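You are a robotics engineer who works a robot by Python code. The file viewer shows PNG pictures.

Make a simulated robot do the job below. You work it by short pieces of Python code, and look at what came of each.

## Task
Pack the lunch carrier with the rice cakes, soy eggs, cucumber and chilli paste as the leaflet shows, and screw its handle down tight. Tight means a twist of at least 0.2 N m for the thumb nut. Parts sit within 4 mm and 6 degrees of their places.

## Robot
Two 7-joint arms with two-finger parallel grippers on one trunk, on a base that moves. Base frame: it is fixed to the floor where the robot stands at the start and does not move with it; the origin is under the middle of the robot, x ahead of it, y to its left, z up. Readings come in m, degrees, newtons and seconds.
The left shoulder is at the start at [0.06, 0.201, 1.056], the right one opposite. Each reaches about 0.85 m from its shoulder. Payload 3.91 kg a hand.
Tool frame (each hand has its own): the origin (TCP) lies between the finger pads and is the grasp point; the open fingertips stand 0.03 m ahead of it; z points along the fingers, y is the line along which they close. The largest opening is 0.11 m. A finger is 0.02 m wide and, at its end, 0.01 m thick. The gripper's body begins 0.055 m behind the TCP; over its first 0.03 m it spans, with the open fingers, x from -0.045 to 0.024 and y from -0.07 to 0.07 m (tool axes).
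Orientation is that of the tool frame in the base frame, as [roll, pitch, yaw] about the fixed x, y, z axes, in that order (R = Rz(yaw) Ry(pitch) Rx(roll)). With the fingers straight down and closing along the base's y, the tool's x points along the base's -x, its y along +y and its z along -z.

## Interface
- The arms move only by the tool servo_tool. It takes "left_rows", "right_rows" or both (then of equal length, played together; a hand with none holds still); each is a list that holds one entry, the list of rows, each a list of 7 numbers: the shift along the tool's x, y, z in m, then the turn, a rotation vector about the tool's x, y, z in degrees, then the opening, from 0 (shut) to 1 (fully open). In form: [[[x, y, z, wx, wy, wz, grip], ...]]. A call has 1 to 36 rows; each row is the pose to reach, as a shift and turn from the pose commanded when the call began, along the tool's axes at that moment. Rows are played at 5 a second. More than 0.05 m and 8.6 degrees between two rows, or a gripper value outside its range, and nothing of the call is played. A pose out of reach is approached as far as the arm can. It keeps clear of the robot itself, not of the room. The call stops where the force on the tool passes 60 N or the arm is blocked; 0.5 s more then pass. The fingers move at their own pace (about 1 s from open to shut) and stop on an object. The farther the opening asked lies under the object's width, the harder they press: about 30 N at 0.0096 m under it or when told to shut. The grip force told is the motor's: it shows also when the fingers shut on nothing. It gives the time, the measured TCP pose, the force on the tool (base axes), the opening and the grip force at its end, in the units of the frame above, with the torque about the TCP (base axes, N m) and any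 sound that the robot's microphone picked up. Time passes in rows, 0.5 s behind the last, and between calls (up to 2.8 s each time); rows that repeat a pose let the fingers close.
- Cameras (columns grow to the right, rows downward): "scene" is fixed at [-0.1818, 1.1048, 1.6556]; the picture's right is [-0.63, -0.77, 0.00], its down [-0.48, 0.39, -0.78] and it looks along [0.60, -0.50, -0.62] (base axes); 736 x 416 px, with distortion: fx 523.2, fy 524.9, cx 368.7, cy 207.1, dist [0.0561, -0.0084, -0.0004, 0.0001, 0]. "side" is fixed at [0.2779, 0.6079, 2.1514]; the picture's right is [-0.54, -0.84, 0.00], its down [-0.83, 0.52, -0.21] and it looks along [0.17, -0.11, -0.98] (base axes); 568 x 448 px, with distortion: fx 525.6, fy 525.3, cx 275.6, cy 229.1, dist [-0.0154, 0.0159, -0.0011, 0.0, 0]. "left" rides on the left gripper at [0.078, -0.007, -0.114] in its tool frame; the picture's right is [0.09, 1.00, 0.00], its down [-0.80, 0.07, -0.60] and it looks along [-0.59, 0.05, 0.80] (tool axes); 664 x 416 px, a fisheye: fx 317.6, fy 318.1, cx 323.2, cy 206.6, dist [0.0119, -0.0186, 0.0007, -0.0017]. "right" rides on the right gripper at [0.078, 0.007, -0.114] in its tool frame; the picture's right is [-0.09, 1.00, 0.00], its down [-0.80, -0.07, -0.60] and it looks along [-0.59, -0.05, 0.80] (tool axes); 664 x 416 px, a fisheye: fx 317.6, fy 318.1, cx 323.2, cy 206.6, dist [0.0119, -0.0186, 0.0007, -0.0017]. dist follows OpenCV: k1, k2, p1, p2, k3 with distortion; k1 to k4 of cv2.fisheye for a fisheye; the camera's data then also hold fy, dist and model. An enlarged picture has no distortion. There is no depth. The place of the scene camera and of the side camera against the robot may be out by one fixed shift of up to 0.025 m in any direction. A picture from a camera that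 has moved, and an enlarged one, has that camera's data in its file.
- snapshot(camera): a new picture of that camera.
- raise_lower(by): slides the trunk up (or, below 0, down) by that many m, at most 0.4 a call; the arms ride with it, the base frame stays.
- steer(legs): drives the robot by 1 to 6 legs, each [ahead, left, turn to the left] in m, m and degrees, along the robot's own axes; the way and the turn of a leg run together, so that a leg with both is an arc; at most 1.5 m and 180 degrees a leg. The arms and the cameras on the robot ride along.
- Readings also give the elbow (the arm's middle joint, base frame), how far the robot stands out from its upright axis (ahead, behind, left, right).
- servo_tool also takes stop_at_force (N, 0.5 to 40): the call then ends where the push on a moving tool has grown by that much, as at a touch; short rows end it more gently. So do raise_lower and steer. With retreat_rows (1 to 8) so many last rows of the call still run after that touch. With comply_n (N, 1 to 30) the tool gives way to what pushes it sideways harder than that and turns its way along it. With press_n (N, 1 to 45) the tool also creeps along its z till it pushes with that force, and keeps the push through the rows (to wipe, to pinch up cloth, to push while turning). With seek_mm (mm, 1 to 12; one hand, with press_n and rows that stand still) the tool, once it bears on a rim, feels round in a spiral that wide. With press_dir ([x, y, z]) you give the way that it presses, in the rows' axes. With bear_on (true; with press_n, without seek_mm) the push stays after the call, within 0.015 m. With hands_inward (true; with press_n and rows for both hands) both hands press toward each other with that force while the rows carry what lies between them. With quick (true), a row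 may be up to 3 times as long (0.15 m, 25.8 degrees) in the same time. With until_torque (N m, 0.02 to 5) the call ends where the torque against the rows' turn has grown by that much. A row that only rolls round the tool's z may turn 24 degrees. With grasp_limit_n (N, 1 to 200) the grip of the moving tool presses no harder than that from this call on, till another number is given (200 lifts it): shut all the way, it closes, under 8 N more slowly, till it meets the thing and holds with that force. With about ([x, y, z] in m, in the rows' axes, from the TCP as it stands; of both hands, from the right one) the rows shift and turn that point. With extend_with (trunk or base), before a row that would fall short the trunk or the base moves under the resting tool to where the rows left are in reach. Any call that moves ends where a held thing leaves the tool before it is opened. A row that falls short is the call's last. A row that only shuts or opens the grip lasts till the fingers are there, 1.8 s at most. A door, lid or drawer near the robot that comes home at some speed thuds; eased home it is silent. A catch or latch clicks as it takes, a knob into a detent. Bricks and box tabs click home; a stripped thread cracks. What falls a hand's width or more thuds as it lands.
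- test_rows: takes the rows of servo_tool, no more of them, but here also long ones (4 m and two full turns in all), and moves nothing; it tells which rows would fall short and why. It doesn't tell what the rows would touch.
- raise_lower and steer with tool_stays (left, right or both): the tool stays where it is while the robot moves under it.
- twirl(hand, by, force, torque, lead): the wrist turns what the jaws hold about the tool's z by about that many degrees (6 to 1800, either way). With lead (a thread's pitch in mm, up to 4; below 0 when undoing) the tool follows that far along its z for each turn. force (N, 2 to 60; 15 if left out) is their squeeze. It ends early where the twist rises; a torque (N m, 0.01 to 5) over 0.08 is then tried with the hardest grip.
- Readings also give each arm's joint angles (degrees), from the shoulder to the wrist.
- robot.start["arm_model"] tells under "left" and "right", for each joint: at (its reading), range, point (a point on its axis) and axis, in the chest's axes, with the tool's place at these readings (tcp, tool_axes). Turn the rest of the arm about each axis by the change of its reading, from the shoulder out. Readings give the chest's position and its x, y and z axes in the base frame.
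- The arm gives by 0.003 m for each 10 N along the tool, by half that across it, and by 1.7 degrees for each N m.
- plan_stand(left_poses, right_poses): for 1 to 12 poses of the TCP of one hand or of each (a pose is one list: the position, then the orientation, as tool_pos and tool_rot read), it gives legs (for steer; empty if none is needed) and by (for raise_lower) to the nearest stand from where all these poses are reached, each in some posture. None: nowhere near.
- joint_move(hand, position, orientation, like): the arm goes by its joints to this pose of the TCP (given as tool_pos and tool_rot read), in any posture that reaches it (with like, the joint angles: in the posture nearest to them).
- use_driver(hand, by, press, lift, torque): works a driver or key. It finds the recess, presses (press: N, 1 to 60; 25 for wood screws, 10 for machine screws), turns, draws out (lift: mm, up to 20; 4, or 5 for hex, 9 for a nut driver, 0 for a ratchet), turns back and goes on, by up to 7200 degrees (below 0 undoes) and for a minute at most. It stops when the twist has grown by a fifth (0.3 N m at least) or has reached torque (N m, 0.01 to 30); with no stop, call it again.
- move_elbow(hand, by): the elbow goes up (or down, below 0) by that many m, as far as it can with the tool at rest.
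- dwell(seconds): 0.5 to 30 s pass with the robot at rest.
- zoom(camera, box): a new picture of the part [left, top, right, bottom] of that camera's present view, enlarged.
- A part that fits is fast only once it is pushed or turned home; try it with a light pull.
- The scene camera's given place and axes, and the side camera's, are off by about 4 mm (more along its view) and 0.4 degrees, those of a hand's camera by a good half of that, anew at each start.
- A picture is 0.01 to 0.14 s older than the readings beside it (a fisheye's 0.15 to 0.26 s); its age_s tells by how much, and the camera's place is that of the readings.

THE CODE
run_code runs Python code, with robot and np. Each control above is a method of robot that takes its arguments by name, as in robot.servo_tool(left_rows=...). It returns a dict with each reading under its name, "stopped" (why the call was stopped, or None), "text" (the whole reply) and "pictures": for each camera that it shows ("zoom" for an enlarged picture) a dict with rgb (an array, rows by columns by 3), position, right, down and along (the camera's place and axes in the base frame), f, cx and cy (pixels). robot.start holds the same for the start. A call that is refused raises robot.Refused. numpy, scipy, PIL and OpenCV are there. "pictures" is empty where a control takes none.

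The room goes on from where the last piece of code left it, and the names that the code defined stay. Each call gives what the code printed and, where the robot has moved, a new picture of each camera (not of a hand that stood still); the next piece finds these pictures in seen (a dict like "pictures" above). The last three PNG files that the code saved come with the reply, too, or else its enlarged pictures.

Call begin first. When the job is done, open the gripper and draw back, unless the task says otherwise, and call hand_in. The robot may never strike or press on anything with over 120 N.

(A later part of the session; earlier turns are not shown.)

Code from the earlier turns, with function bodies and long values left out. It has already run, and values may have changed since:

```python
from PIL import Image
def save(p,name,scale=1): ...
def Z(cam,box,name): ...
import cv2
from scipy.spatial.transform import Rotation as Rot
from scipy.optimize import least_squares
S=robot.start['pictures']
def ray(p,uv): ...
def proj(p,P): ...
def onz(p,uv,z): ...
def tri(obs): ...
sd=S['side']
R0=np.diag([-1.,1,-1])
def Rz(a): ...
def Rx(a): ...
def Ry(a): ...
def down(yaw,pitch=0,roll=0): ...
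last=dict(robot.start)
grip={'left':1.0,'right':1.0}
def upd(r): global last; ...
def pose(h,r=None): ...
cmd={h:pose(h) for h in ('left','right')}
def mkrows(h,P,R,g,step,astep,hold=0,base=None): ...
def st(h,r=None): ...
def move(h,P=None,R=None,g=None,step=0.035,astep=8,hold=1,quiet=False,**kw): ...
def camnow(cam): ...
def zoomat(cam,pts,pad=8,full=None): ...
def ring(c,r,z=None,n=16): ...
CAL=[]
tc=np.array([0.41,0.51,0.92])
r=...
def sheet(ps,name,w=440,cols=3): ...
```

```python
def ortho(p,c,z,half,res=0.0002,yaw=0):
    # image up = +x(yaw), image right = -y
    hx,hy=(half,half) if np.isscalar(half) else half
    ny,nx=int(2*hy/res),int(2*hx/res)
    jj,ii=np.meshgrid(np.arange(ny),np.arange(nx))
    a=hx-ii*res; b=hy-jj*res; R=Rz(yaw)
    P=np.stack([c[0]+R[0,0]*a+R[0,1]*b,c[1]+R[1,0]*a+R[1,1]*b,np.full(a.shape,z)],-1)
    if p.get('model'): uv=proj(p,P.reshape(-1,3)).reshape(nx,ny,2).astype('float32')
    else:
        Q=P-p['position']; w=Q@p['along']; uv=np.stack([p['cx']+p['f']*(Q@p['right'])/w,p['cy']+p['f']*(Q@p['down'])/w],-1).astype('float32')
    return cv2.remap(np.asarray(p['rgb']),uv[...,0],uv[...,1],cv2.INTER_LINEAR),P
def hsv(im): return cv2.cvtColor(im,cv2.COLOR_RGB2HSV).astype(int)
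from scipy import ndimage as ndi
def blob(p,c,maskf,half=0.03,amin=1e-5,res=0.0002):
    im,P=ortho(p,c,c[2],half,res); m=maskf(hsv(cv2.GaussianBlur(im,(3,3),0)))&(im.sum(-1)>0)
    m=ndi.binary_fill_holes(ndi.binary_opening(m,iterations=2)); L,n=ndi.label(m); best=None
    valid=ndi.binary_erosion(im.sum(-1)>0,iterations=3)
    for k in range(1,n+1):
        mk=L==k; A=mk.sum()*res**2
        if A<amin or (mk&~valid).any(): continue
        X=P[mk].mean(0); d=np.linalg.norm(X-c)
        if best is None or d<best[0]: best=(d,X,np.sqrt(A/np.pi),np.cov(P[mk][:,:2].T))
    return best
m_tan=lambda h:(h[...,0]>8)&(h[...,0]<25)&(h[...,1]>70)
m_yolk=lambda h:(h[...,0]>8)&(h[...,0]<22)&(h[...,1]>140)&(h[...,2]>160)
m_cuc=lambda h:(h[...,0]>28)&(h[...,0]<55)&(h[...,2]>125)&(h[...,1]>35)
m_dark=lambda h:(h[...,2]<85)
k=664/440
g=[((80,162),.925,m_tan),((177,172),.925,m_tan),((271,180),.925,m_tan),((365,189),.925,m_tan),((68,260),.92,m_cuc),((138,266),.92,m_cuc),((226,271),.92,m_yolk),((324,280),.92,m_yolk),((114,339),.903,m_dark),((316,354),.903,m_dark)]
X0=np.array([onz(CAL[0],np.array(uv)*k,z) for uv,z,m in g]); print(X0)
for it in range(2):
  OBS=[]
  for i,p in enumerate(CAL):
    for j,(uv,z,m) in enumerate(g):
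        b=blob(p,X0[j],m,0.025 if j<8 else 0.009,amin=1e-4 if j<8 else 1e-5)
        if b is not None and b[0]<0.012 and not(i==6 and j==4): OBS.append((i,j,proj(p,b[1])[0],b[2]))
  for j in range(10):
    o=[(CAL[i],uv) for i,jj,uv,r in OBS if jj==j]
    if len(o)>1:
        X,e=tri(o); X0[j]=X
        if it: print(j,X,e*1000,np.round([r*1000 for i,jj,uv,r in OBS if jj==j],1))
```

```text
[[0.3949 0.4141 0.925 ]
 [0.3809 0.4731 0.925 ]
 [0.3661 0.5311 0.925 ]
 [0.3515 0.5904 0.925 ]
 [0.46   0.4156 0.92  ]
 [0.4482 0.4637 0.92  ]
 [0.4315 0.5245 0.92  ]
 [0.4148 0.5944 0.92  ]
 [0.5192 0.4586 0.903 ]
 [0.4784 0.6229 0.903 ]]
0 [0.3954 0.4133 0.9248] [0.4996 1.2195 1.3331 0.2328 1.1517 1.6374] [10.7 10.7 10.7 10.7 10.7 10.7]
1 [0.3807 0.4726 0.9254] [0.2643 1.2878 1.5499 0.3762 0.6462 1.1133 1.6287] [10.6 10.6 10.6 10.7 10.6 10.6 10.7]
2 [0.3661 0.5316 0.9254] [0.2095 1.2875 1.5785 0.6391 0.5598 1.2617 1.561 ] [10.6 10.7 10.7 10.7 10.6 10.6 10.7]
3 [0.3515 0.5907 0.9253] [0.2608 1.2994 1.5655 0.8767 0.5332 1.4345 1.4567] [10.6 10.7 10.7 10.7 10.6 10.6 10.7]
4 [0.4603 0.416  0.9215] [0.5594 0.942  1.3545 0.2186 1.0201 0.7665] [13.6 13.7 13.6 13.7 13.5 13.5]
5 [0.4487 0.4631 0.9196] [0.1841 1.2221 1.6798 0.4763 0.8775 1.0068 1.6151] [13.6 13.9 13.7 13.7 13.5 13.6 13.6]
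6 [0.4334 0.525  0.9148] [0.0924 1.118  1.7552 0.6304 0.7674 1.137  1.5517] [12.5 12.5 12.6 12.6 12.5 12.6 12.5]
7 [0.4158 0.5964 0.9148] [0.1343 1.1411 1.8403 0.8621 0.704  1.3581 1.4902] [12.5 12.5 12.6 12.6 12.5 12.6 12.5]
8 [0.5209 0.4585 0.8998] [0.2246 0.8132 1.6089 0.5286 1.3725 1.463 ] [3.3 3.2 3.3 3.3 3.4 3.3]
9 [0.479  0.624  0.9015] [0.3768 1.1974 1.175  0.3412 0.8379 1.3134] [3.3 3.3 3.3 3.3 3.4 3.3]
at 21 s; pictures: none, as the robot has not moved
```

```python
CT=np.array([0.078,-0.007,-0.114])
Rtc=np.mean([p['meas'][1].T@np.stack([p['right'],p['down'],p['along']],1) for p in CAL],0)
U,_,V=np.linalg.svd(Rtc); Rtc=U@V; print(Rtc); print(np.mean([p['meas'][1].T@(p['position']-p['meas'][0]) for p in CAL],0))
def toolfrom(p,src):
    if src=='cam':
        Rc=np.stack([p['right'],p['down'],p['along']],1); U,_,V=np.linalg.svd(Rc); Rc=U@V; R=Rc@Rtc.T
        return p['position']-R@CT,R
    if src=='avg':
        a=toolfrom(p,'cam'); b=p['meas']
        return (a[0]+b[0])/2,Rot.from_matrix([a[1],b[1]]).mean().as_matrix()
    return p[src]
def mk(p,tp,tR,dx):
    q=dict(p); Rc=tR@Rot.from_rotvec(dx[3:6]).as_matrix()@Rtc
    q['position']=tp+tR@(CT+dx[:3]); q['right'],q['down'],q['along']=Rc.T; return q
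def BA(src,sp=None):
    T=[toolfrom(p,src) for p in CAL]
    def f(x):
        dx=x[:6];X=x[6:36].reshape(-1,3); res=[dx[:3]/0.002*0.0001,dx[3:]/0.004*0.0001]
        if sp:
            e=x[36:].reshape(-1,6); res+=[(e[:,:3]/sp[0]*0.0001).ravel(),(e[:,3:]/sp[1]*0.0001).ravel()]
            Q=[mk(p,t[0]+ee[:3],Rot.from_rotvec(ee[3:]).as_matrix()@t[1],dx) for p,t,ee in zip(CAL,T,e)]
        else: Q=[mk(p,*t,dx) for p,t in zip(CAL,T)]
        for i,j,uv,r in OBS:
            o,d=ray(Q[i],uv); v=X[j]-o; res.append(v-d*(v@d))
        return np.concatenate(res)
    x0=np.concatenate([np.zeros(6),X0.ravel()]+([np.zeros(6*len(CAL))] if sp else []))
    s=least_squares(f,x0,x_scale=1e-3); rr=s.fun[-3*len(OBS):]
    print(src,'rms mm',np.sqrt((rr**2).sum()/len(OBS))*1000,'dx mm',s.x[:3]*1000,'deg',np.degrees(s.x[3:6]),'cost',s.cost/1e-8)
    if sp: e=s.x[36:].reshape(-1,6); print(np.c_[e[:,:3]*1000,np.degrees(e[:,3:])].round(2))
    return s.x
for src in ('cam','meas','cmd','avg'): x=BA(src)
for src in ('cam','cmd','avg'):
    x=BA(src,(0.0007,0.002)); print(x[6:36].reshape(-1,3))
```

```text
[[ 0.0877 -0.8018 -0.5912]
 [ 0.9961  0.0702  0.0526]
 [-0.0007 -0.5935  0.8048]]
[ 0.0771 -0.0067 -0.1136]
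cam rms mm 0.3593842881012682 dx mm [ 4.1797 -3.3593 -0.5412] deg [-0.2174 -0.2662 -0.5435] cost 433.7855674472312
meas rms mm 0.5933922850725899 dx mm [-0.77   -3.3029 -7.9359] deg [-0.101   0.3151 -1.3499] cost 1189.675461337012
cmd rms mm 0.7009620882530329 dx mm [ 1.9304 -0.1235  0.    ] deg [-0.0662 -0.2042  0.816 ] cost 1628.692155528142
avg rms mm 0.362569492177949 dx mm [ 1.6776 -3.3548 -0.662 ] deg [-0.1594  0.0291 -0.9573] cost 444.5937851381936
cam rms mm 0.022396099272803997 dx mm [ 1.5826 -1.4291  0.0006] deg [-0.0573  0.0568 -0.0238] cost 7.070273340576375
[[-0.09 -0.07  0.42  0.04  0.03 -0.01]
 [-0.34  0.12  0.17  0.02 -0.03 -0.05]
 [-0.32 -0.14 -0.81 -0.03  0.08  0.1 ]
 [ 0.17  0.08 -0.04  0.03 -0.02  0.07]
 [-0.01 -0.08  0.65 -0.06 -0.   -0.03]
 [ 0.35 -0.27 -0.56 -0.02 -0.04 -0.14]
 [ 0.23  0.36  0.17  0.02 -0.03  0.07]]
[[0.3952 0.4111 0.9179]
 [0.3803 0.4713 0.9179]
 [0.3654 0.5316 0.918 ]
 [0.3505 0.5919 0.9179]
 [0.4617 0.4131 0.9118]
 [0.4497 0.4617 0.9119]
 [0.4341 0.5249 0.9069]
 [0.4161 0.5978 0.907 ]
 [0.5229 0.4571 0.8926]
 [0.4812 0.6262 0.8927]]
cmd rms mm 0.025205583392662045 dx mm [ 1.1128 -1.3196  0.0304] deg [-0.0694 -0.0296  0.0637] cost 12.646138530748308
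[[ 0.43 -0.76 -0.89  0.01 -0.07 -0.06]
 [-0.22  0.04  1.22  0.    0.05 -0.08]
 [ 0.21  0.61  0.05  0.07 -0.05 -0.11]
 [ 0.28  0.12 -0.45  0.01 -0.02  0.19]
 [-0.25  0.53 -0.15  0.09  0.    0.  ]
 [-0.23 -0.45 -0.34 -0.1   0.05  0.15]
 [-0.22 -0.09  0.56 -0.09  0.01 -0.1 ]]
[[0.3955 0.4101 0.9175]
 [0.3807 0.4704 0.9175]
 [0.3658 0.5308 0.9176]
 [0.351  0.5911 0.9177]
 [0.4621 0.412  0.9116]
 [0.4501 0.4607 0.9116]
 [0.4346 0.5239 0.9066]
 [0.4167 0.5969 0.9068]
 [0.5234 0.4559 0.8924]
 [0.4819 0.6252 0.8924]]
avg rms mm 0.0221200954869665 dx mm [ 1.3682 -1.4504 -0.0035] deg [-0.0793  0.044  -0.0682] cost 7.064150674427652
[[ 0.1  -0.25  0.29  0.02 -0.04  0.01]
 [-0.43  0.12  0.52  0.01 -0.02 -0.02]
 [-0.18  0.02  0.07 -0.01  0.05  0.09]
 [ 0.01 -0.12  0.06 -0.01  0.01  0.07]
 [ 0.16 -0.33  0.22 -0.06  0.03 -0.02]
 [-0.04 -0.22 -0.76 -0.   -0.01 -0.18]
 [ 0.37  0.77 -0.4   0.04 -0.    0.07]]
[[0.3952 0.4109 0.9172]
 [0.3803 0.4713 0.9173]
 [0.3653 0.5317 0.9175]
 [0.3503 0.592  0.9175]
 [0.4619 0.413  0.9112]
 [0.4499 0.4617 0.9113]
 [0.4342 0.525  0.9064]
 [0.4161 0.598  0.9066]
 [0.5232 0.4571 0.892 ]
 [0.4812 0.6265 0.8922]]
at 21 s; pictures: none, as the robot has not moved
```

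```python
xba=BA('avg',(0.0005,0.0015)); DX={'left':xba[:6].copy(),'right':np.zeros(6)}
FOOD=xba[6:36].reshape(-1,3).copy()
off=np.mean([toolfrom(p,'avg')[0]-p['cmd'][0] for p in CAL],0); print(off)
cmd['left']=(cmd['left'][0]+off,cmd['left'][1])
sd=camnow('side'); sc=camnow('scene')
print(tri([(sd,(372,300)),(sc,(590,333))]))
for z in (0.2,0.3,0.35): print(z,onz(sd,(372,300),z),onz(sd,(385,270),z),onz(sd,(440,398),z),onz(sc,(590,333),z),onz(sc,(522,395),z))
print('counter',onz(sd,(266,352),.88),onz(sd,(490,115),.88),onz(sd,(150,447),.88))
Z('side',[340,200,568,420],'a.png'); Z('scene',[440,200,736,416],'b.png')
```

```text
avg rms mm 0.02655090091530486 dx mm [ 1.4035 -1.6365 -0.0084] deg [-0.092   0.0491 -0.1311] cost 10.932436916439602
[[ 0.13 -0.21  0.28  0.01 -0.04  0.  ]
 [-0.36  0.13  0.46  0.01 -0.01 -0.02]
 [-0.18 -0.03  0.02  0.    0.05  0.09]
 [ 0.02 -0.09  0.11 -0.01  0.    0.07]
 [ 0.1  -0.33  0.22 -0.05  0.02 -0.02]
 [-0.03 -0.16 -0.71 -0.01 -0.01 -0.16]
 [ 0.32  0.69 -0.38  0.05 -0.    0.07]]
[-0.0001  0.0008  0.0004]
(array([0.1539, 0.2938, 0.7062]), array([0.0802, 0.0802]))
0.2 [0.2091 0.2301 0.2   ] [0.2751 0.1259 0.2   ] [-0.208   0.2222  0.2   ] [ 0.225  -0.2007  0.2   ] [0.2235 0.167  0.2   ]
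0.3 [0.2126 0.2494 0.3   ] [0.2752 0.1506 0.3   ] [-0.1831  0.2419  0.3   ] [ 0.1971 -0.111   0.3   ] [0.1957 0.2315 0.3   ]
0.35 [0.2144 0.2591 0.35  ] [0.2753 0.1629 0.35  ] [-0.1706  0.2518  0.35  ] [ 0.1831 -0.0662  0.35  ] [0.1818 0.2637 0.35  ]
counter [0.2662 0.6421 0.88  ] [ 0.4624 -0.168   0.88  ] [0.2283 0.9785 0.88  ]
at 21 s; pictures: a.png, b.png
```

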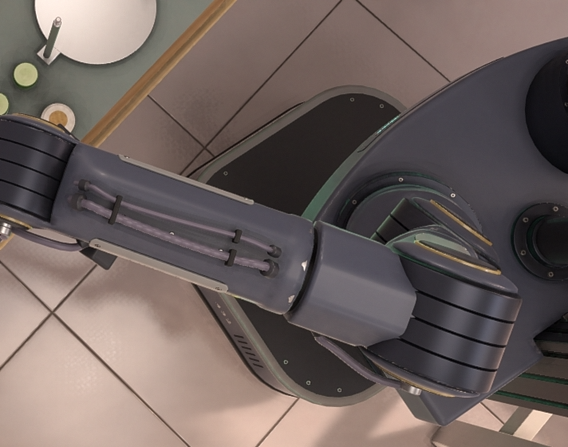

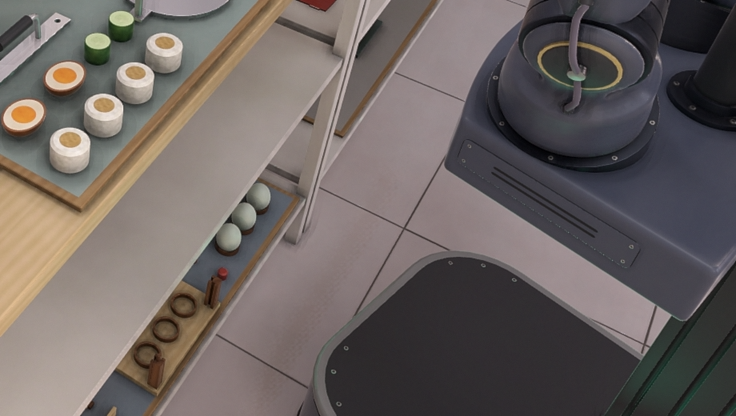

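```python
NF={'left':6,'right':1}
def resetcmd(h): cmd[h]=pose(h); NF[h]=1
def filt(h):
    NF[h]=min(NF[h]+1,10); p,R=pose(h); c,Rc=cmd[h]; k=1/NF[h]
    if np.linalg.norm(p-c)>0.005: print('!! off by',p-c); return
    cmd[h]=(c+k*(p-c),Rot.from_rotvec(k*Rot.from_matrix(R@Rc.T).as_rotvec()).as_matrix()@Rc)
def move(h,P=None,R=None,g=None,step=0.035,astep=8,hold=1,quiet=False,free=True,**kw):
    if P is None: P=cmd[h][0]
    if R is None: R=cmd[h][1]
    if np.isscalar(R): R=down(R)
    if g is None: g=grip[h]
    P=np.array(P,float)
    rows=mkrows(h,P,R,g,step,astep,hold)
    if len(rows)>36:
        p0,Rr=cmd[h]; w=Rot.from_matrix(Rr.T@R).as_rotvec()
        r=move(h,(p0+P)/2,Rr@Rot.from_rotvec(w/2).as_matrix(),g,step,astep,0,True,False,**kw)
        if r['stopped']: return r
        return move(h,P,R,g,step,astep,hold,quiet,free,**kw)
    r=upd(robot.servo_tool(**{h+'_rows':[rows]},**kw)); grip[h]=g
    if r['stopped']: resetcmd(h)
    else:
        cmd[h]=(P,R)
        if free and hold: filt(h)
    if not quiet or r['stopped']: st(h)
    return r
move('right',[0.33,-0.27,1.2])
move('left',[0.34,0.42,1.2],0)
r=upd(robot.raise_lower(by=0.05)); print(r['stopped'])
r=upd(robot.steer(legs=[[0.025,0.125,0],[0,0,13.9]])); print(r['text'])
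resetcmd('left'); resetcmd('right')
```

```text
right t 22.6 p [ 0.3301 -0.2712  1.2003] yaw -0.0 z [-0.0017 -0.     -1.    ] F [-0.4, 0.7, -0.9] T [0.02, -0.01, -0.02] gap 0.1099 gf 0.1 stop None
left t 24.0 p [0.338  0.4197 1.1995] yaw 0.1 z [ 0.0052 -0.0017 -1.    ] F [-0.6, -0.2, -1.1] T [0.01, -0.02, -0.03] gap 0.1099 gf 0.1 stop None
None
time_s: 27.4
left_tool_pos: [0.2528, 0.6096, 1.2498]
left_tool_rot: [-179.7, 0.2, -165.9]
left_force: [0.5, -0.3, -0.3]
left_torque: [-0.04, -0.02, 0.01]
left_finger_gap: 0.1099
left_grasp_force: 0.0
left_joint angles: [9.5, -2.9, -7.1, 80.8, -19.4, 95.5, -19.5]
left_elbow: [-0.01, 0.437, 1.4252]
right_tool_pos: [0.4107, -0.0617, 1.2494]
right_tool_rot: [180.0, -0.1, -166.1]
right_force: [0.5, 0.3, 0.8]
right_torque: [0.01, -0.01, 0.0]
right_finger_gap: 0.1099
right_grasp_force: 0.0
right_joint angles: [-10.7, -6.3, 0.6, 93.3, -19.8, 96.7, 9.5]
right_elbow: [0.1257, -0.1854, 1.4218]
trunk travel left (down, up): [-0.55, 0.04]
robot x, y, heading: [0.0244, 0.1213, 14.1]
stands out: [0.385, 0.287, 0.489, 0.39]
chest position: [0.0262, 0.1233, 1.105]
chest axes: [[0.9708, 0.2398, -0.0009], [-0.2398, 0.9708, -0.0001], [0.0008, 0.0003, 1.0]]
at 27 s; pictures: scene, right, left, side
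```

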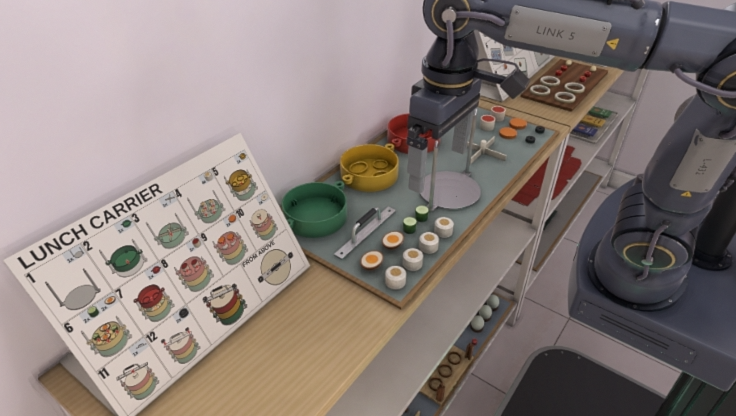

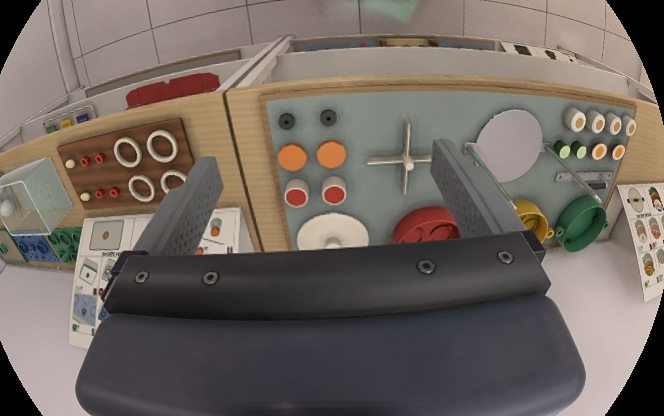

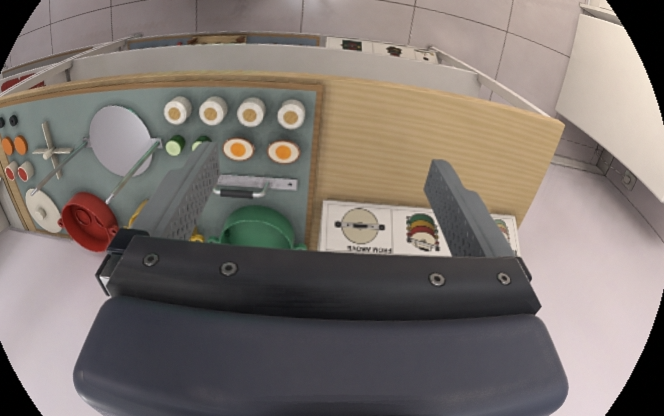

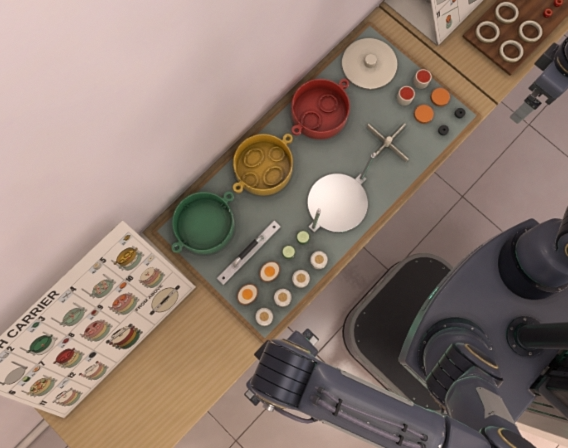

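```python
sc=camnow('scene'); sd=camnow('side')
for a,b in [((241,135),(122,222)),((310,267),(197,289)),((126,414),(63,415))]: print(tri([(sc,a),(sd,b)]))
move('left',[0.38,0.76,1.22],down(25,-18),hold=2)
p=camnow('left')
```

```text
(array([0.6333, 0.7444, 1.1436]), array([0.0031, 0.0031]))
(array([0.484 , 0.708 , 0.8868]), array([0.0059, 0.0059]))
(array([0.3961, 1.1104, 0.8959]), array([0.0028, 0.0028]))
left t 29.4 p [0.3806 0.7573 1.2206] yaw 24.7 z [ 0.2777  0.1277 -0.9521] F [0.5, 0.7, -0.1] T [0.0, -0.01, 0.0] gap 0.1099 gf 0.1 stop None
at 29 s; pictures: scene, left, side
```

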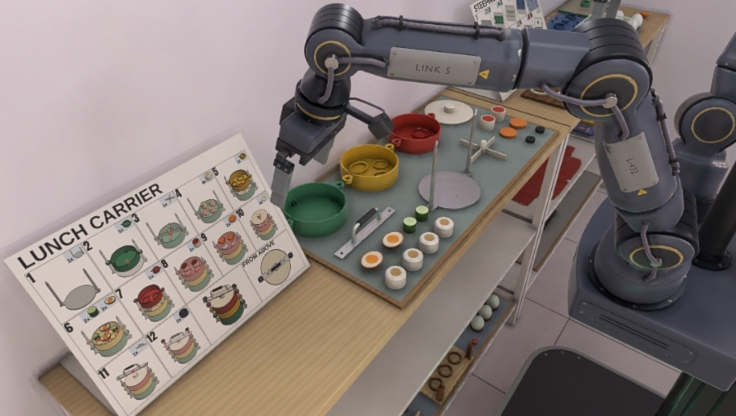

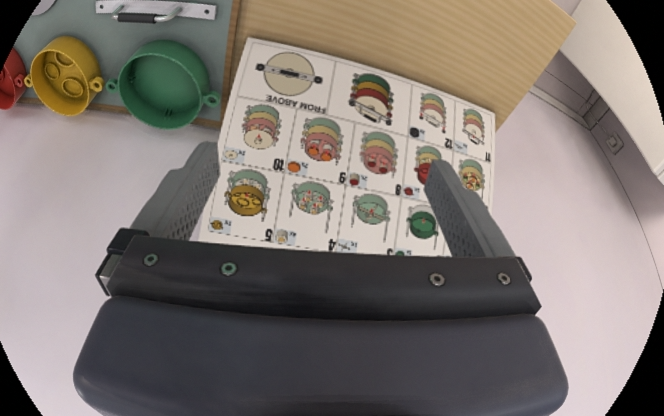

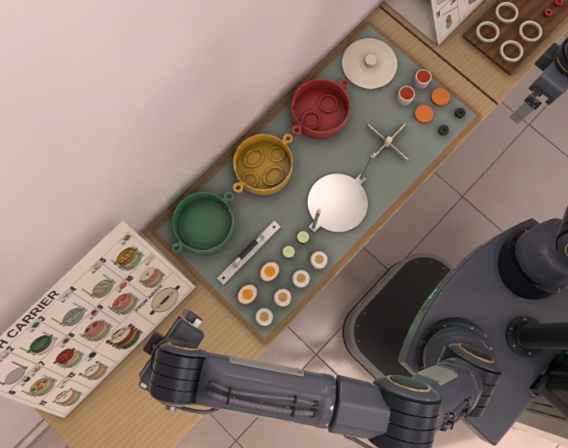

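```python
def ZR(cam,box,name,s=1.5):
    p=robot.zoom(camera=cam,box=box)['pictures']['zoom']; im=Image.fromarray(p['rgb']).rotate(180); im=im.resize((int(im.width*s),int(im.height*s)),Image.LANCZOS); im.save(name); return p
L4=ZR('left',[272,170,348,246],'a.png'); L5=ZR('left',[208,165,284,241],'b.png'); L3=ZR('left',[335,178,411,254],'c.png')
```

```text
at 29 s; pictures: a.png, b.png, c.png
```

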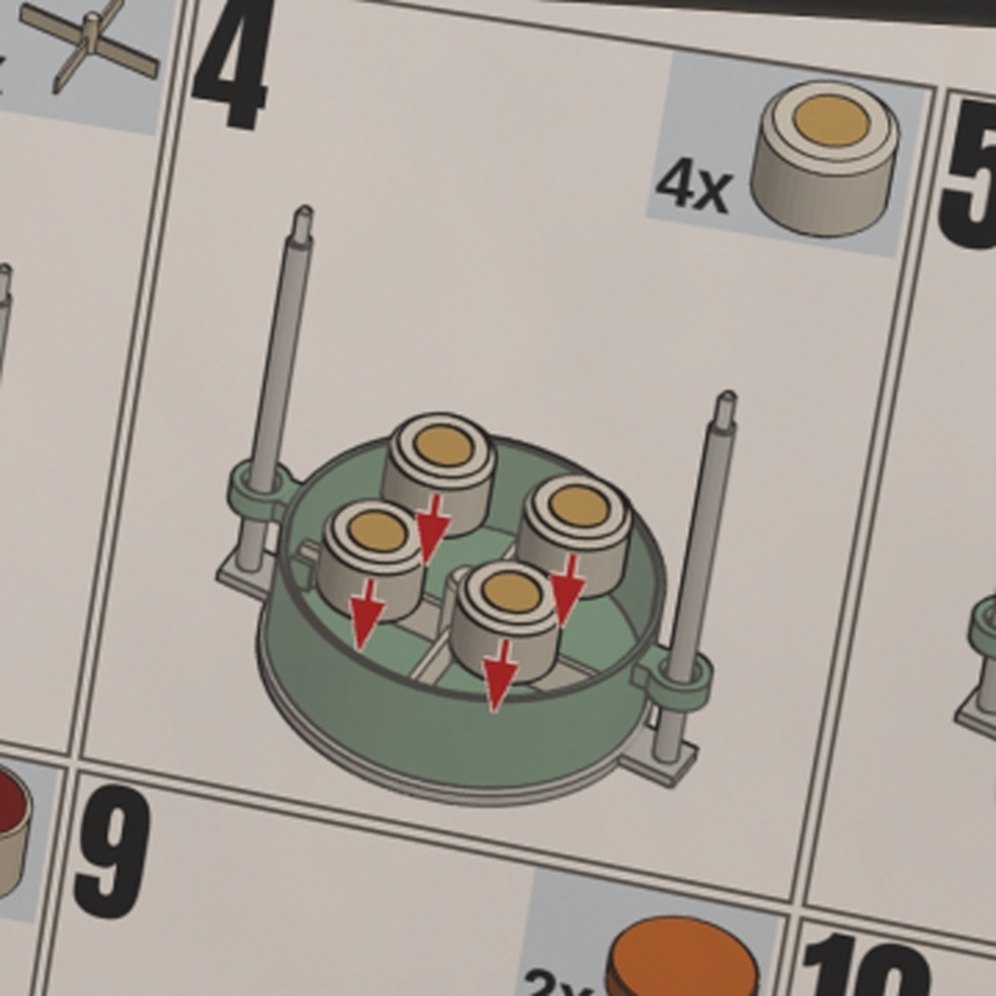

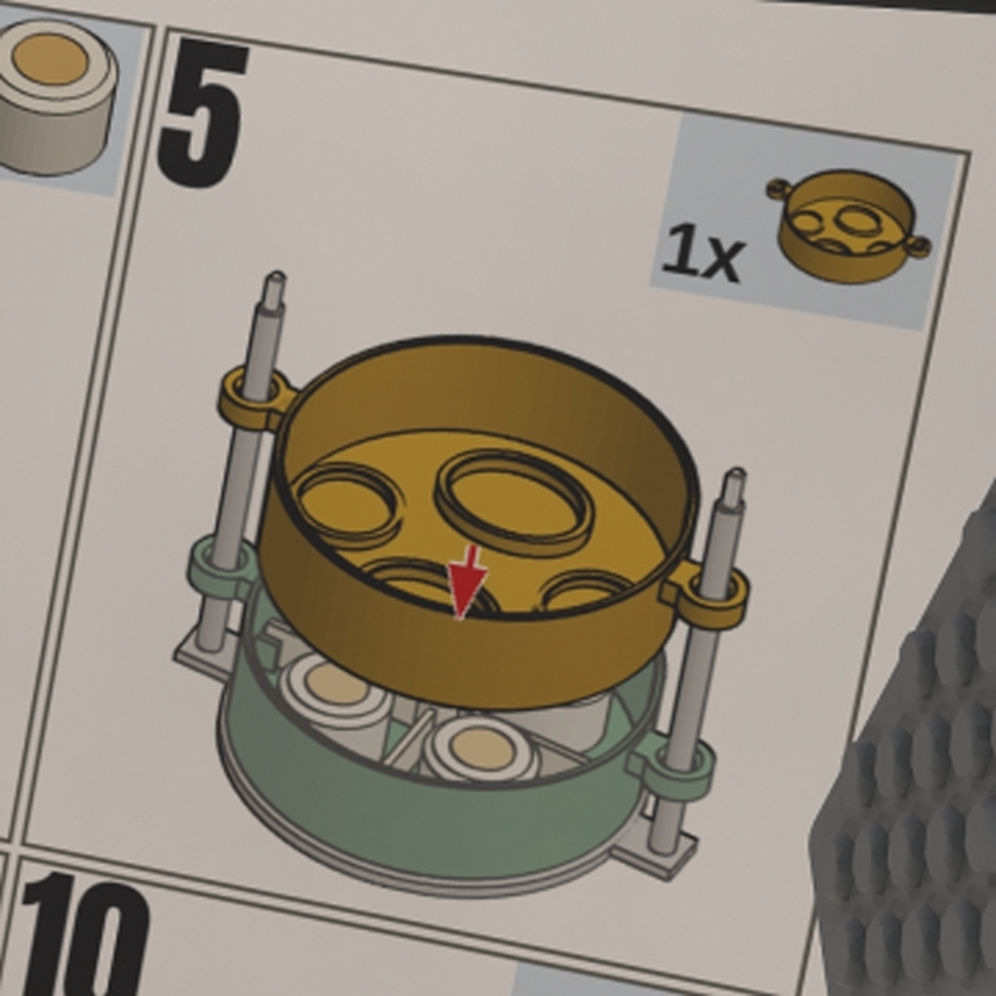

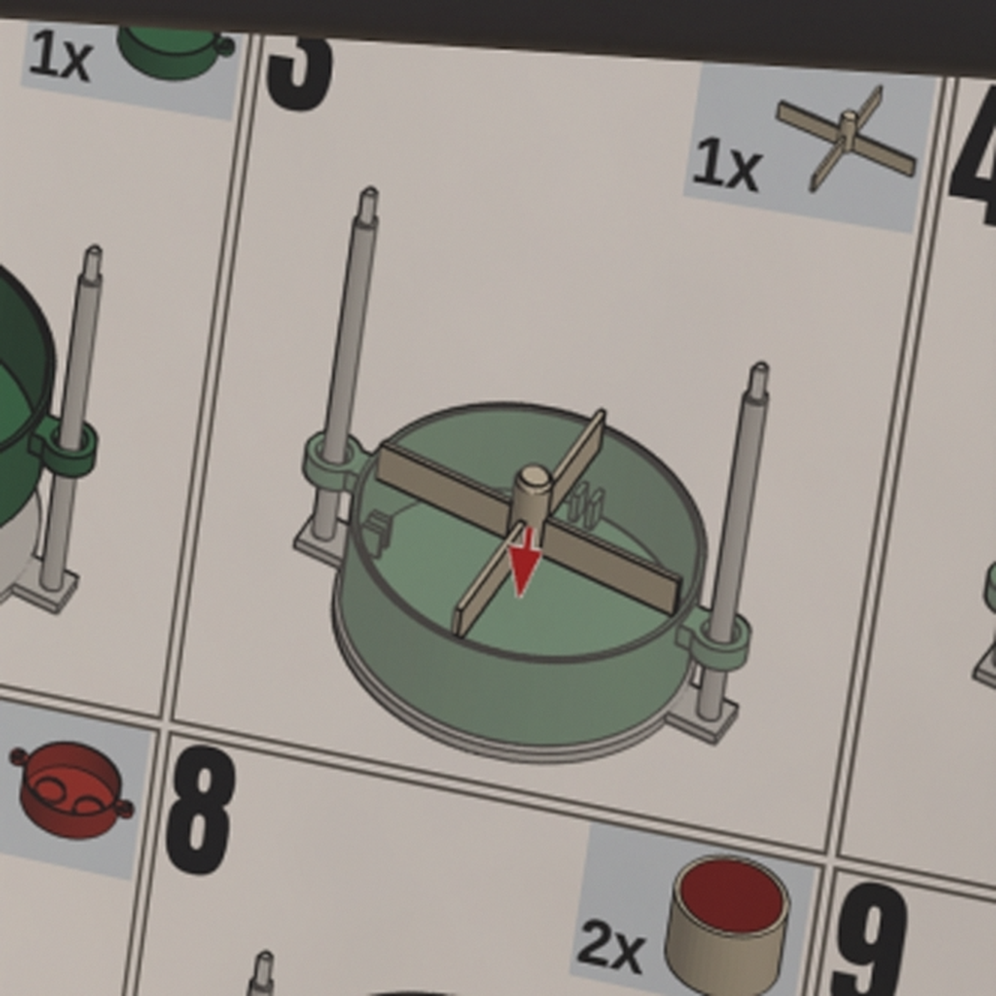

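```python
Pv=np.array([0.26,0.62,1.24]); v=Pv+[0,0,0.06]-sc['position']; v/=np.linalg.norm(v)
zt=np.array([0,0,-1.]); zt-=v*(zt@v); zt/=np.linalg.norm(zt)
Ra=np.stack([-v,np.cross(zt,-v),zt],1)      # camera side faces the scene camera
Rb=Ra@Rz(-90)
print(Ra,Rb)
move('left',[0.28,0.66,1.25],0)
def planeview(p,o,e1,e2,r1,r2,res=0.00033):
    a=np.arange(r1[0],r1[1],res); b=np.arange(r2[0],r2[1],res); A,B=np.meshgrid(a,b)
    P=o+A[...,None]*e1+B[...,None]*e2; Q=P-p['position']; w=Q@p['along']
    im=cv2.remap(p['rgb'],(p['cx']+p['f']*(Q@p['right'])/w).astype('float32'),(p['cy']+p['f']*(Q@p['down'])/w).astype('float32'),cv2.INTER_LINEAR).copy()
    for x in np.arange(np.ceil(r1[0]*50)/50,r1[1],0.02):
        j=int((x-r1[0])/res); im[:,j]=(im[:,j]*0.5+np.array([0,127,127])).astype('uint8'); cv2.putText(im,'%d'%round(x*1000),(j+1,10),0,0.35,(255,255,0),1)
    for x in np.arange(np.ceil(r2[0]*50)/50,r2[1],0.02):
        j=int((x-r2[0])/res); im[j]=(im[j]*0.5+np.array([0,127,127])).astype('uint8'); cv2.putText(im,'%d'%round(x*1000),(1,j-1),0,0.35,(255,255,0),1)
    return im
GV=[]
for R,ax,n in ((Ra,1,'a.png'),(Rb,0,'b.png')):
    r=move('left',Pv,R,g=0.4,hold=5); p0,Rm=pose('left'); print(r['left_joint angles'])
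    z=zoomat('scene',np.array([p0+Rm@[a,b,c] for a in(-.1,.1) for b in (-.1,.1) for c in (-.2,.05)]),pad=0); GV.append((z,p0,Rm))
    Image.fromarray(planeview(z,p0,Rm[:,ax],Rm[:,2],(-.13,.13),(-.22,.06))).save(n)
```

```text
[[-0.5921  0.7391 -0.321 ]
 [ 0.6498  0.6736  0.3523]
 [ 0.4766  0.     -0.8791]] [[-0.7391 -0.5921 -0.321 ]
 [-0.6736  0.6498  0.3523]
 [ 0.      0.4766 -0.8791]]
left t 30.9 p [0.279  0.6589 1.2509] yaw -0.0 z [ 0.0035  0.     -1.    ] F [0.3, 0.0, 0.2] T [-0.03, -0.02, -0.03] gap 0.1099 gf 0.0 stop None
left t 34.0 p [0.2592 0.6225 1.2379] yaw -47.7 z [-0.3232  0.3552 -0.8771] F [0.7, 1.0, -0.4] T [0.01, -0.02, 0.02] gap 0.0437 gf 0.1 stop None
[3.4, 3.8, -1.1, 85.3, -46.4, 100.6, -68.3]
left t 37.5 p [0.2593 0.6207 1.2382] yaw 42.5 z [-0.3203  0.3495 -0.8805] F [1.0, -0.4, -0.2] T [-0.02, 0.03, -0.01] gap 0.0437 gf 0.1 stop None
[1.1, 3.6, -3.3, 85.3, -45.9, 100.7, 21.6]
at 38 s; pictures: scene, left, side, a.png, b.png
```

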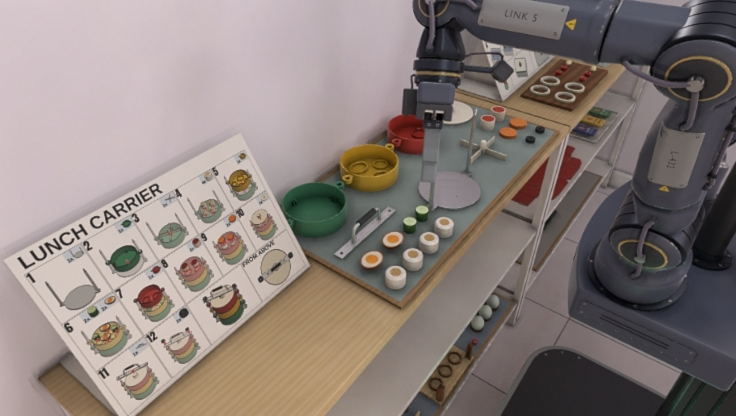

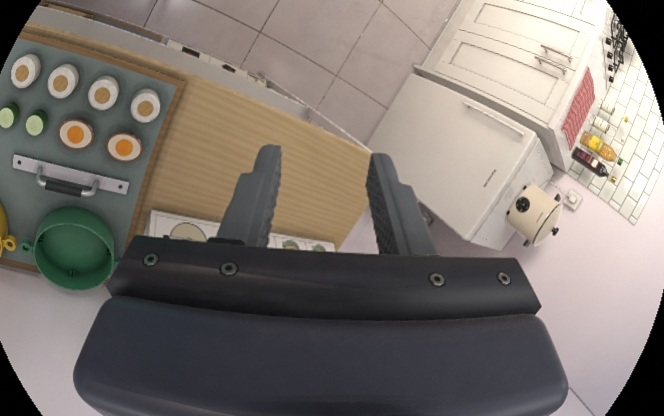

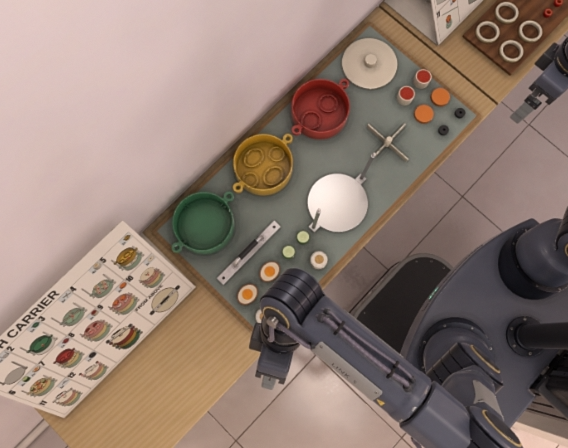

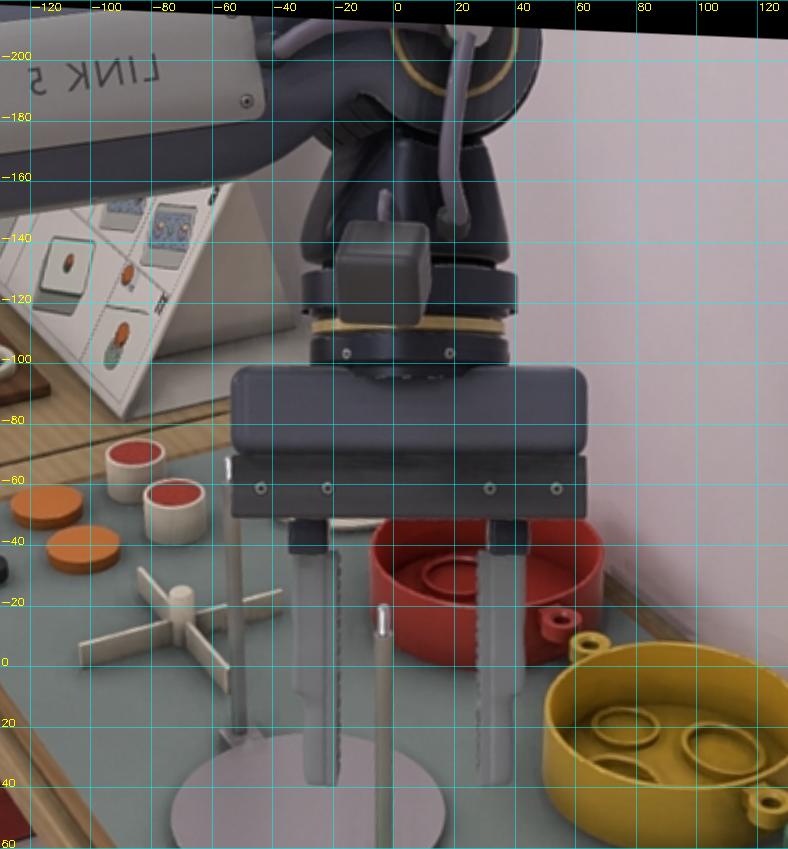

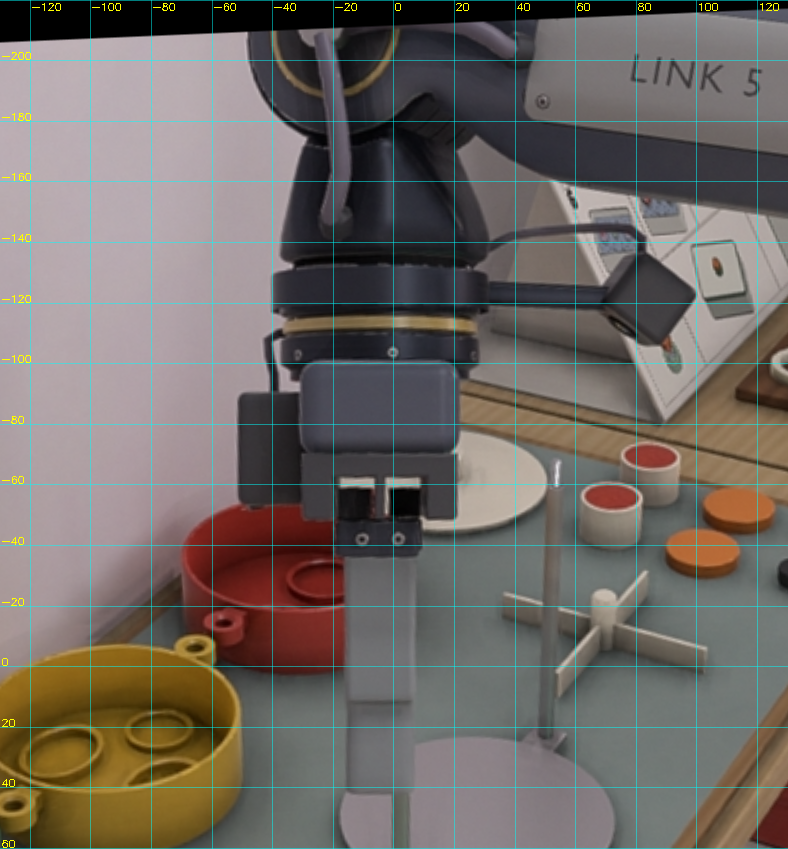

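```python
RTC={'left':Rtc}; CTS={'left':CT,'right':np.array([0.078,0.007,-0.114])}
Rr=np.array([[-0.0877,-0.8018,-0.5912],[0.9961,-0.0702,-0.0526],[0.0007,-0.5935,0.8048]]); U,_,V=np.linalg.svd(Rr); RTC['right']=U@V
def fix(p,usecmd=True,dx=None):
    h=p['cam']; raw=p.get('raw') or (p['position'],np.stack([p['right'],p['down'],p['along']],1))
    U,_,V=np.linalg.svd(raw[1]); R1=U@V@RTC[h].T; p1=raw[0]-R1@CTS[h]
    Ps=[p1,p['meas'][0]]; Rs=[R1,p['meas'][1]]
    if usecmd: Ps.append(p['cmd'][0]); Rs.append(p['cmd'][1])
    w=np.array([1,0.7,0.7][:len(Ps)]); w/=w.sum()
    tp=w@np.array(Ps); tR=Rot.from_matrix(Rs).mean(w).as_matrix(); dx=DX[h] if dx is None else dx
    q=dict(p); q['raw']=raw; Rc=tR@Rot.from_rotvec(dx[3:6]).as_matrix()@RTC[h]
    q['position']=tp+tR@(CTS[h]+dx[:3]); q['right'],q['down'],q['along']=Rc.T; q['tool']=(tp,tR); return q
def shot(h,pts,pad=8,usecmd=True,full=None): return fix(zoomat(h,pts,pad,full),usecmd)
TH=13.9; ZT=0.889
move('left',[0.30,0.58,1.25],TH,g=1)
FC=np.array([0.485,0.30,ZT])
rodL=np.array([0.463,0.383,1.075]); rodR=np.array([0.505,0.214,1.075])
FV=[]
for yaw,P in [(TH,FC+[-0.05,-0.01,0.28]),(TH+75,FC+[0,-0.06,0.28]),(TH-75,FC+[-0.03,0.06,0.28]),(TH+150,FC+[0.05,-0.02,0.28])]:
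    move('left',P,yaw,hold=3); f=camnow('left')
    FV.append([shot('left',np.r_[ring(FC,0.1),[rodL,rodR]],full=f),shot('left',[rodL],pad=32,full=f),shot('left',[rodR],pad=32,full=f)])
sheet(sum(FV,[]),'a.png',w=332)
```

```text
left t 39.1 p [0.2987 0.5835 1.2496] yaw 13.7 z [ 0. -0. -1.] F [0.2, -0.2, -0.1] T [0.0, 0.0, 0.0] gap 0.1099 gf 0.0 stop None
left t 42.5 p [0.4347 0.2919 1.1662] yaw 13.8 z [ 0.0017  0.0004 -1.    ] F [-0.6, 0.2, 0.4] T [-0.01, -0.03, 0.03] gap 0.1099 gf 0.1 stop None
left t 45.1 p [0.4857 0.2395 1.1664] yaw 88.8 z [ 0.0018  0.0035 -1.    ] F [-0.3, -1.0, -0.5] T [0.01, -0.02, 0.01] gap 0.1099 gf 0.1 stop None
left t 49.6 p [0.4542 0.3624 1.1691] yaw -60.9 z [-0. -0. -1.] F [-0.3, -0.6, 0.1] T [-0.03, -0.01, 0.01] gap 0.1099 gf 0.1 stop None
left t 53.7 p [0.535  0.28   1.1673] yaw 164.0 z [-0.0022 -0.0012 -1.    ] F [0.0, 0.1, -0.1] T [-0.01, 0.0, 0.0] gap 0.1099 gf 0.1 stop None
at 54 s; pictures: scene, left, side, a.png
```

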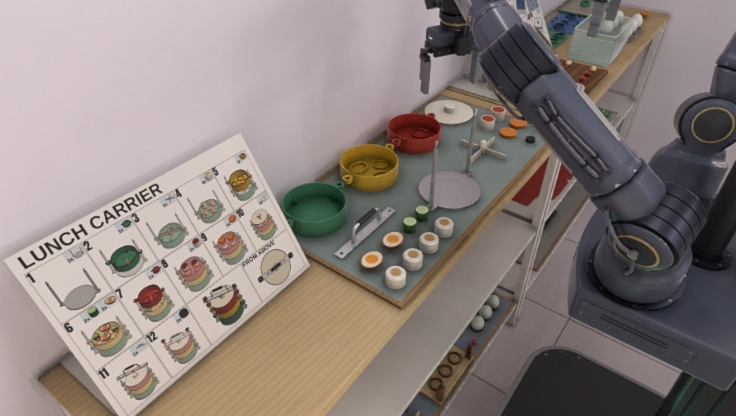

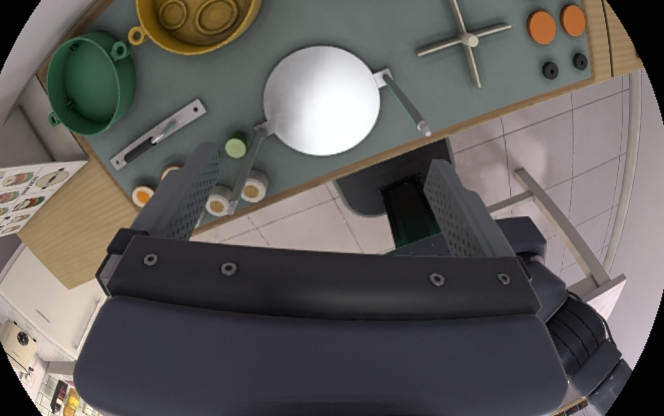

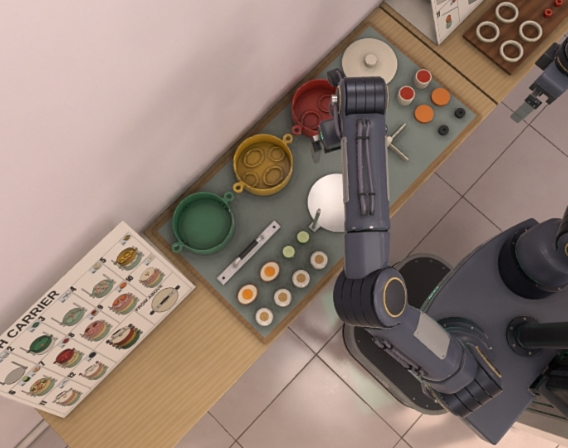

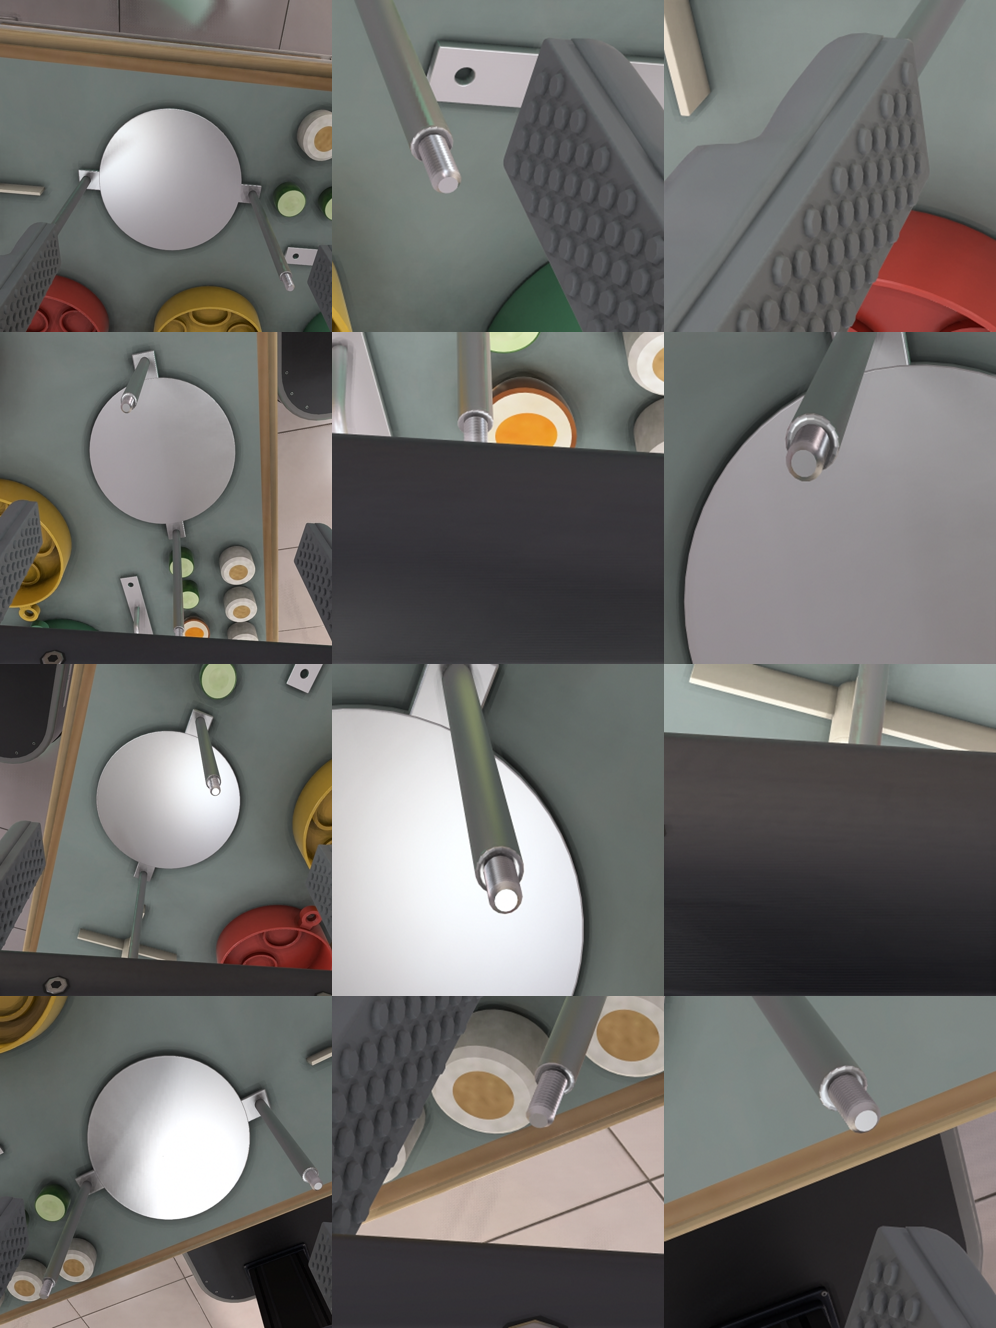

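```python
A=lambda *x:np.array(x,float)
rodL,e=tri([(FV[0][1],A(115,185)*2),(FV[2][1],A(174,236)*2),(FV[3][1],A(208,123)*2)]); print(rodL,e*1000)
rodR,e=tri([(FV[1][2],A(140,130)*2),(FV[3][2],A(201,124)*2)]); print(rodR,e*1000)
print(tri([(FV[0][1],A(100,146)*2),(FV[2][1],A(168,206)*2),(FV[3][1],A(223,82)*2)]))
d=rodL-rodR; print(np.linalg.norm(d),np.degrees(np.arctan2(d[1],d[0]))-90,(rodL+rodR)/2)
def pproj(p,P):
    Q=P-p['position']; w=Q@p['along']; return np.stack([p['cx']+p['f']*(Q@p['right'])/w,p['cy']+p['f']*(Q@p['down'])/w],-1)
def samp(p,P):
    uv=pproj(p,P).astype('float32'); im=p.setdefault('f32',cv2.GaussianBlur(p['rgb'].astype('float32'),(0,0),0.8))
    return cv2.remap(im,uv[...,0],uv[...,1],cv2.INTER_LINEAR,borderMode=cv2.BORDER_CONSTANT,borderValue=(np.nan,)*3)
def edgepts(p,c,r,w,sign=0,n=120,angs=None,thr=4,chan=None):
    a=np.radians(angs) if angs is not None else np.linspace(0,2*np.pi,n,endpoint=False); s=np.linspace(-w,w,61)
    P=np.stack([c[0]+(r+s[None])*np.cos(a)[:,None],c[1]+(r+s[None])*np.sin(a)[:,None],np.full((len(a),61),c[2])],-1)
    I=samp(p,P); 
    if chan is not None: I=chan(I)[...,None]
    G=np.gradient(I,axis=1); g=np.linalg.norm(G,axis=-1) if sign==0 else sign*G.mean(-1)
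    g=np.nan_to_num(g); k=g[:,1:-1].argmax(1)+1; ok=g[np.arange(len(a)),k]*(0.0005/(s[1]-s[0]))>thr
    return P[np.arange(len(a)),k][ok]
def circfit(P,c,r,fixr=False):
    s=least_squares(lambda x:(np.hypot(P[:,0]-x[0],P[:,1]-x[1])-(r if fixr else x[2]))*1000,[c[0],c[1],r],loss='cauchy',f_scale=0.15,x_scale=1e-3)
    return s.x,(np.abs(s.fun)<0.3).sum()
def circle(views,c,r,ws=(0.004,0.0015),sign=0,fixz=False,fixr=False,verbose=True,**kw):
    c=np.array(c,float)
    for w in ws:
        E=[edgepts(p,c,r,w,sign,**kw) for p in views]
        def f(x):
            out=[]
            for p,P in zip(views,E):
                o=p['position']; Q=o+(P-o)*(((c[2] if fixz else x[2])-o[2])/(P[:,2]-o[2]))[:,None]
                out.append((np.hypot(Q[:,0]-x[0],Q[:,1]-x[1])-(r if fixr else x[3]))*1000)
            return np.concatenate(out)
        s=least_squares(f,[*c,r],loss='soft_l1',f_scale=0.3,x_scale=1e-3); s=least_squares(f,s.x,loss='cauchy',f_scale=0.3,x_scale=1e-3)
        c=np.array([s.x[0],s.x[1],c[2] if fixz else s.x[2]]); r=r if fixr else s.x[3]
    if verbose:
        print('circle',c,'r %.4f'%r,'inl',(np.abs(s.fun)<0.5).sum(),'/',len(s.fun))
        if len(views)>1: print('   per view',[tuple(np.round((circfit(onP,c,r)[0]-[c[0],c[1],r])*1000,2)) for onP in [edgepts(p,c,r,ws[-1],sign,**kw) for p in views] if len(onP)>5])
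    return c,r
np.set_printoptions(legacy='1.25') if int(np.__version__[0])>=2 else None
c,r=circle([v[0] for v in FV],[*(rodL+rodR)[:2]/2,0.893],0.072,ws=(0.005,0.002,0.001),sign=-1)
sheet([ortho(v[0],c,c[2],0.11,0.0004,TH)[0] for v in FV],'a.png',w=550,cols=2)
```

```text
[0.4702 0.3756 1.0724] [1.7633 0.4943 1.4582]
[0.5116 0.2058 1.0701] [0.1954 0.1954]
(array([0.4702, 0.3758, 1.0575]), array([0.0018, 0.0006, 0.0015]))
0.17477054663800215 13.702614461078994 [0.4909 0.2907 1.0713]
circle [0.4912 0.2905 0.8941] r 0.0741 inl 315 / 419
   per view [(0.15, 1.65, 0.23), (-0.56, -0.09, 0.17), (0.07, -0.12, 0.12), (0.17, 0.0, -0.11)]
at 54 s; pictures: a.png
```

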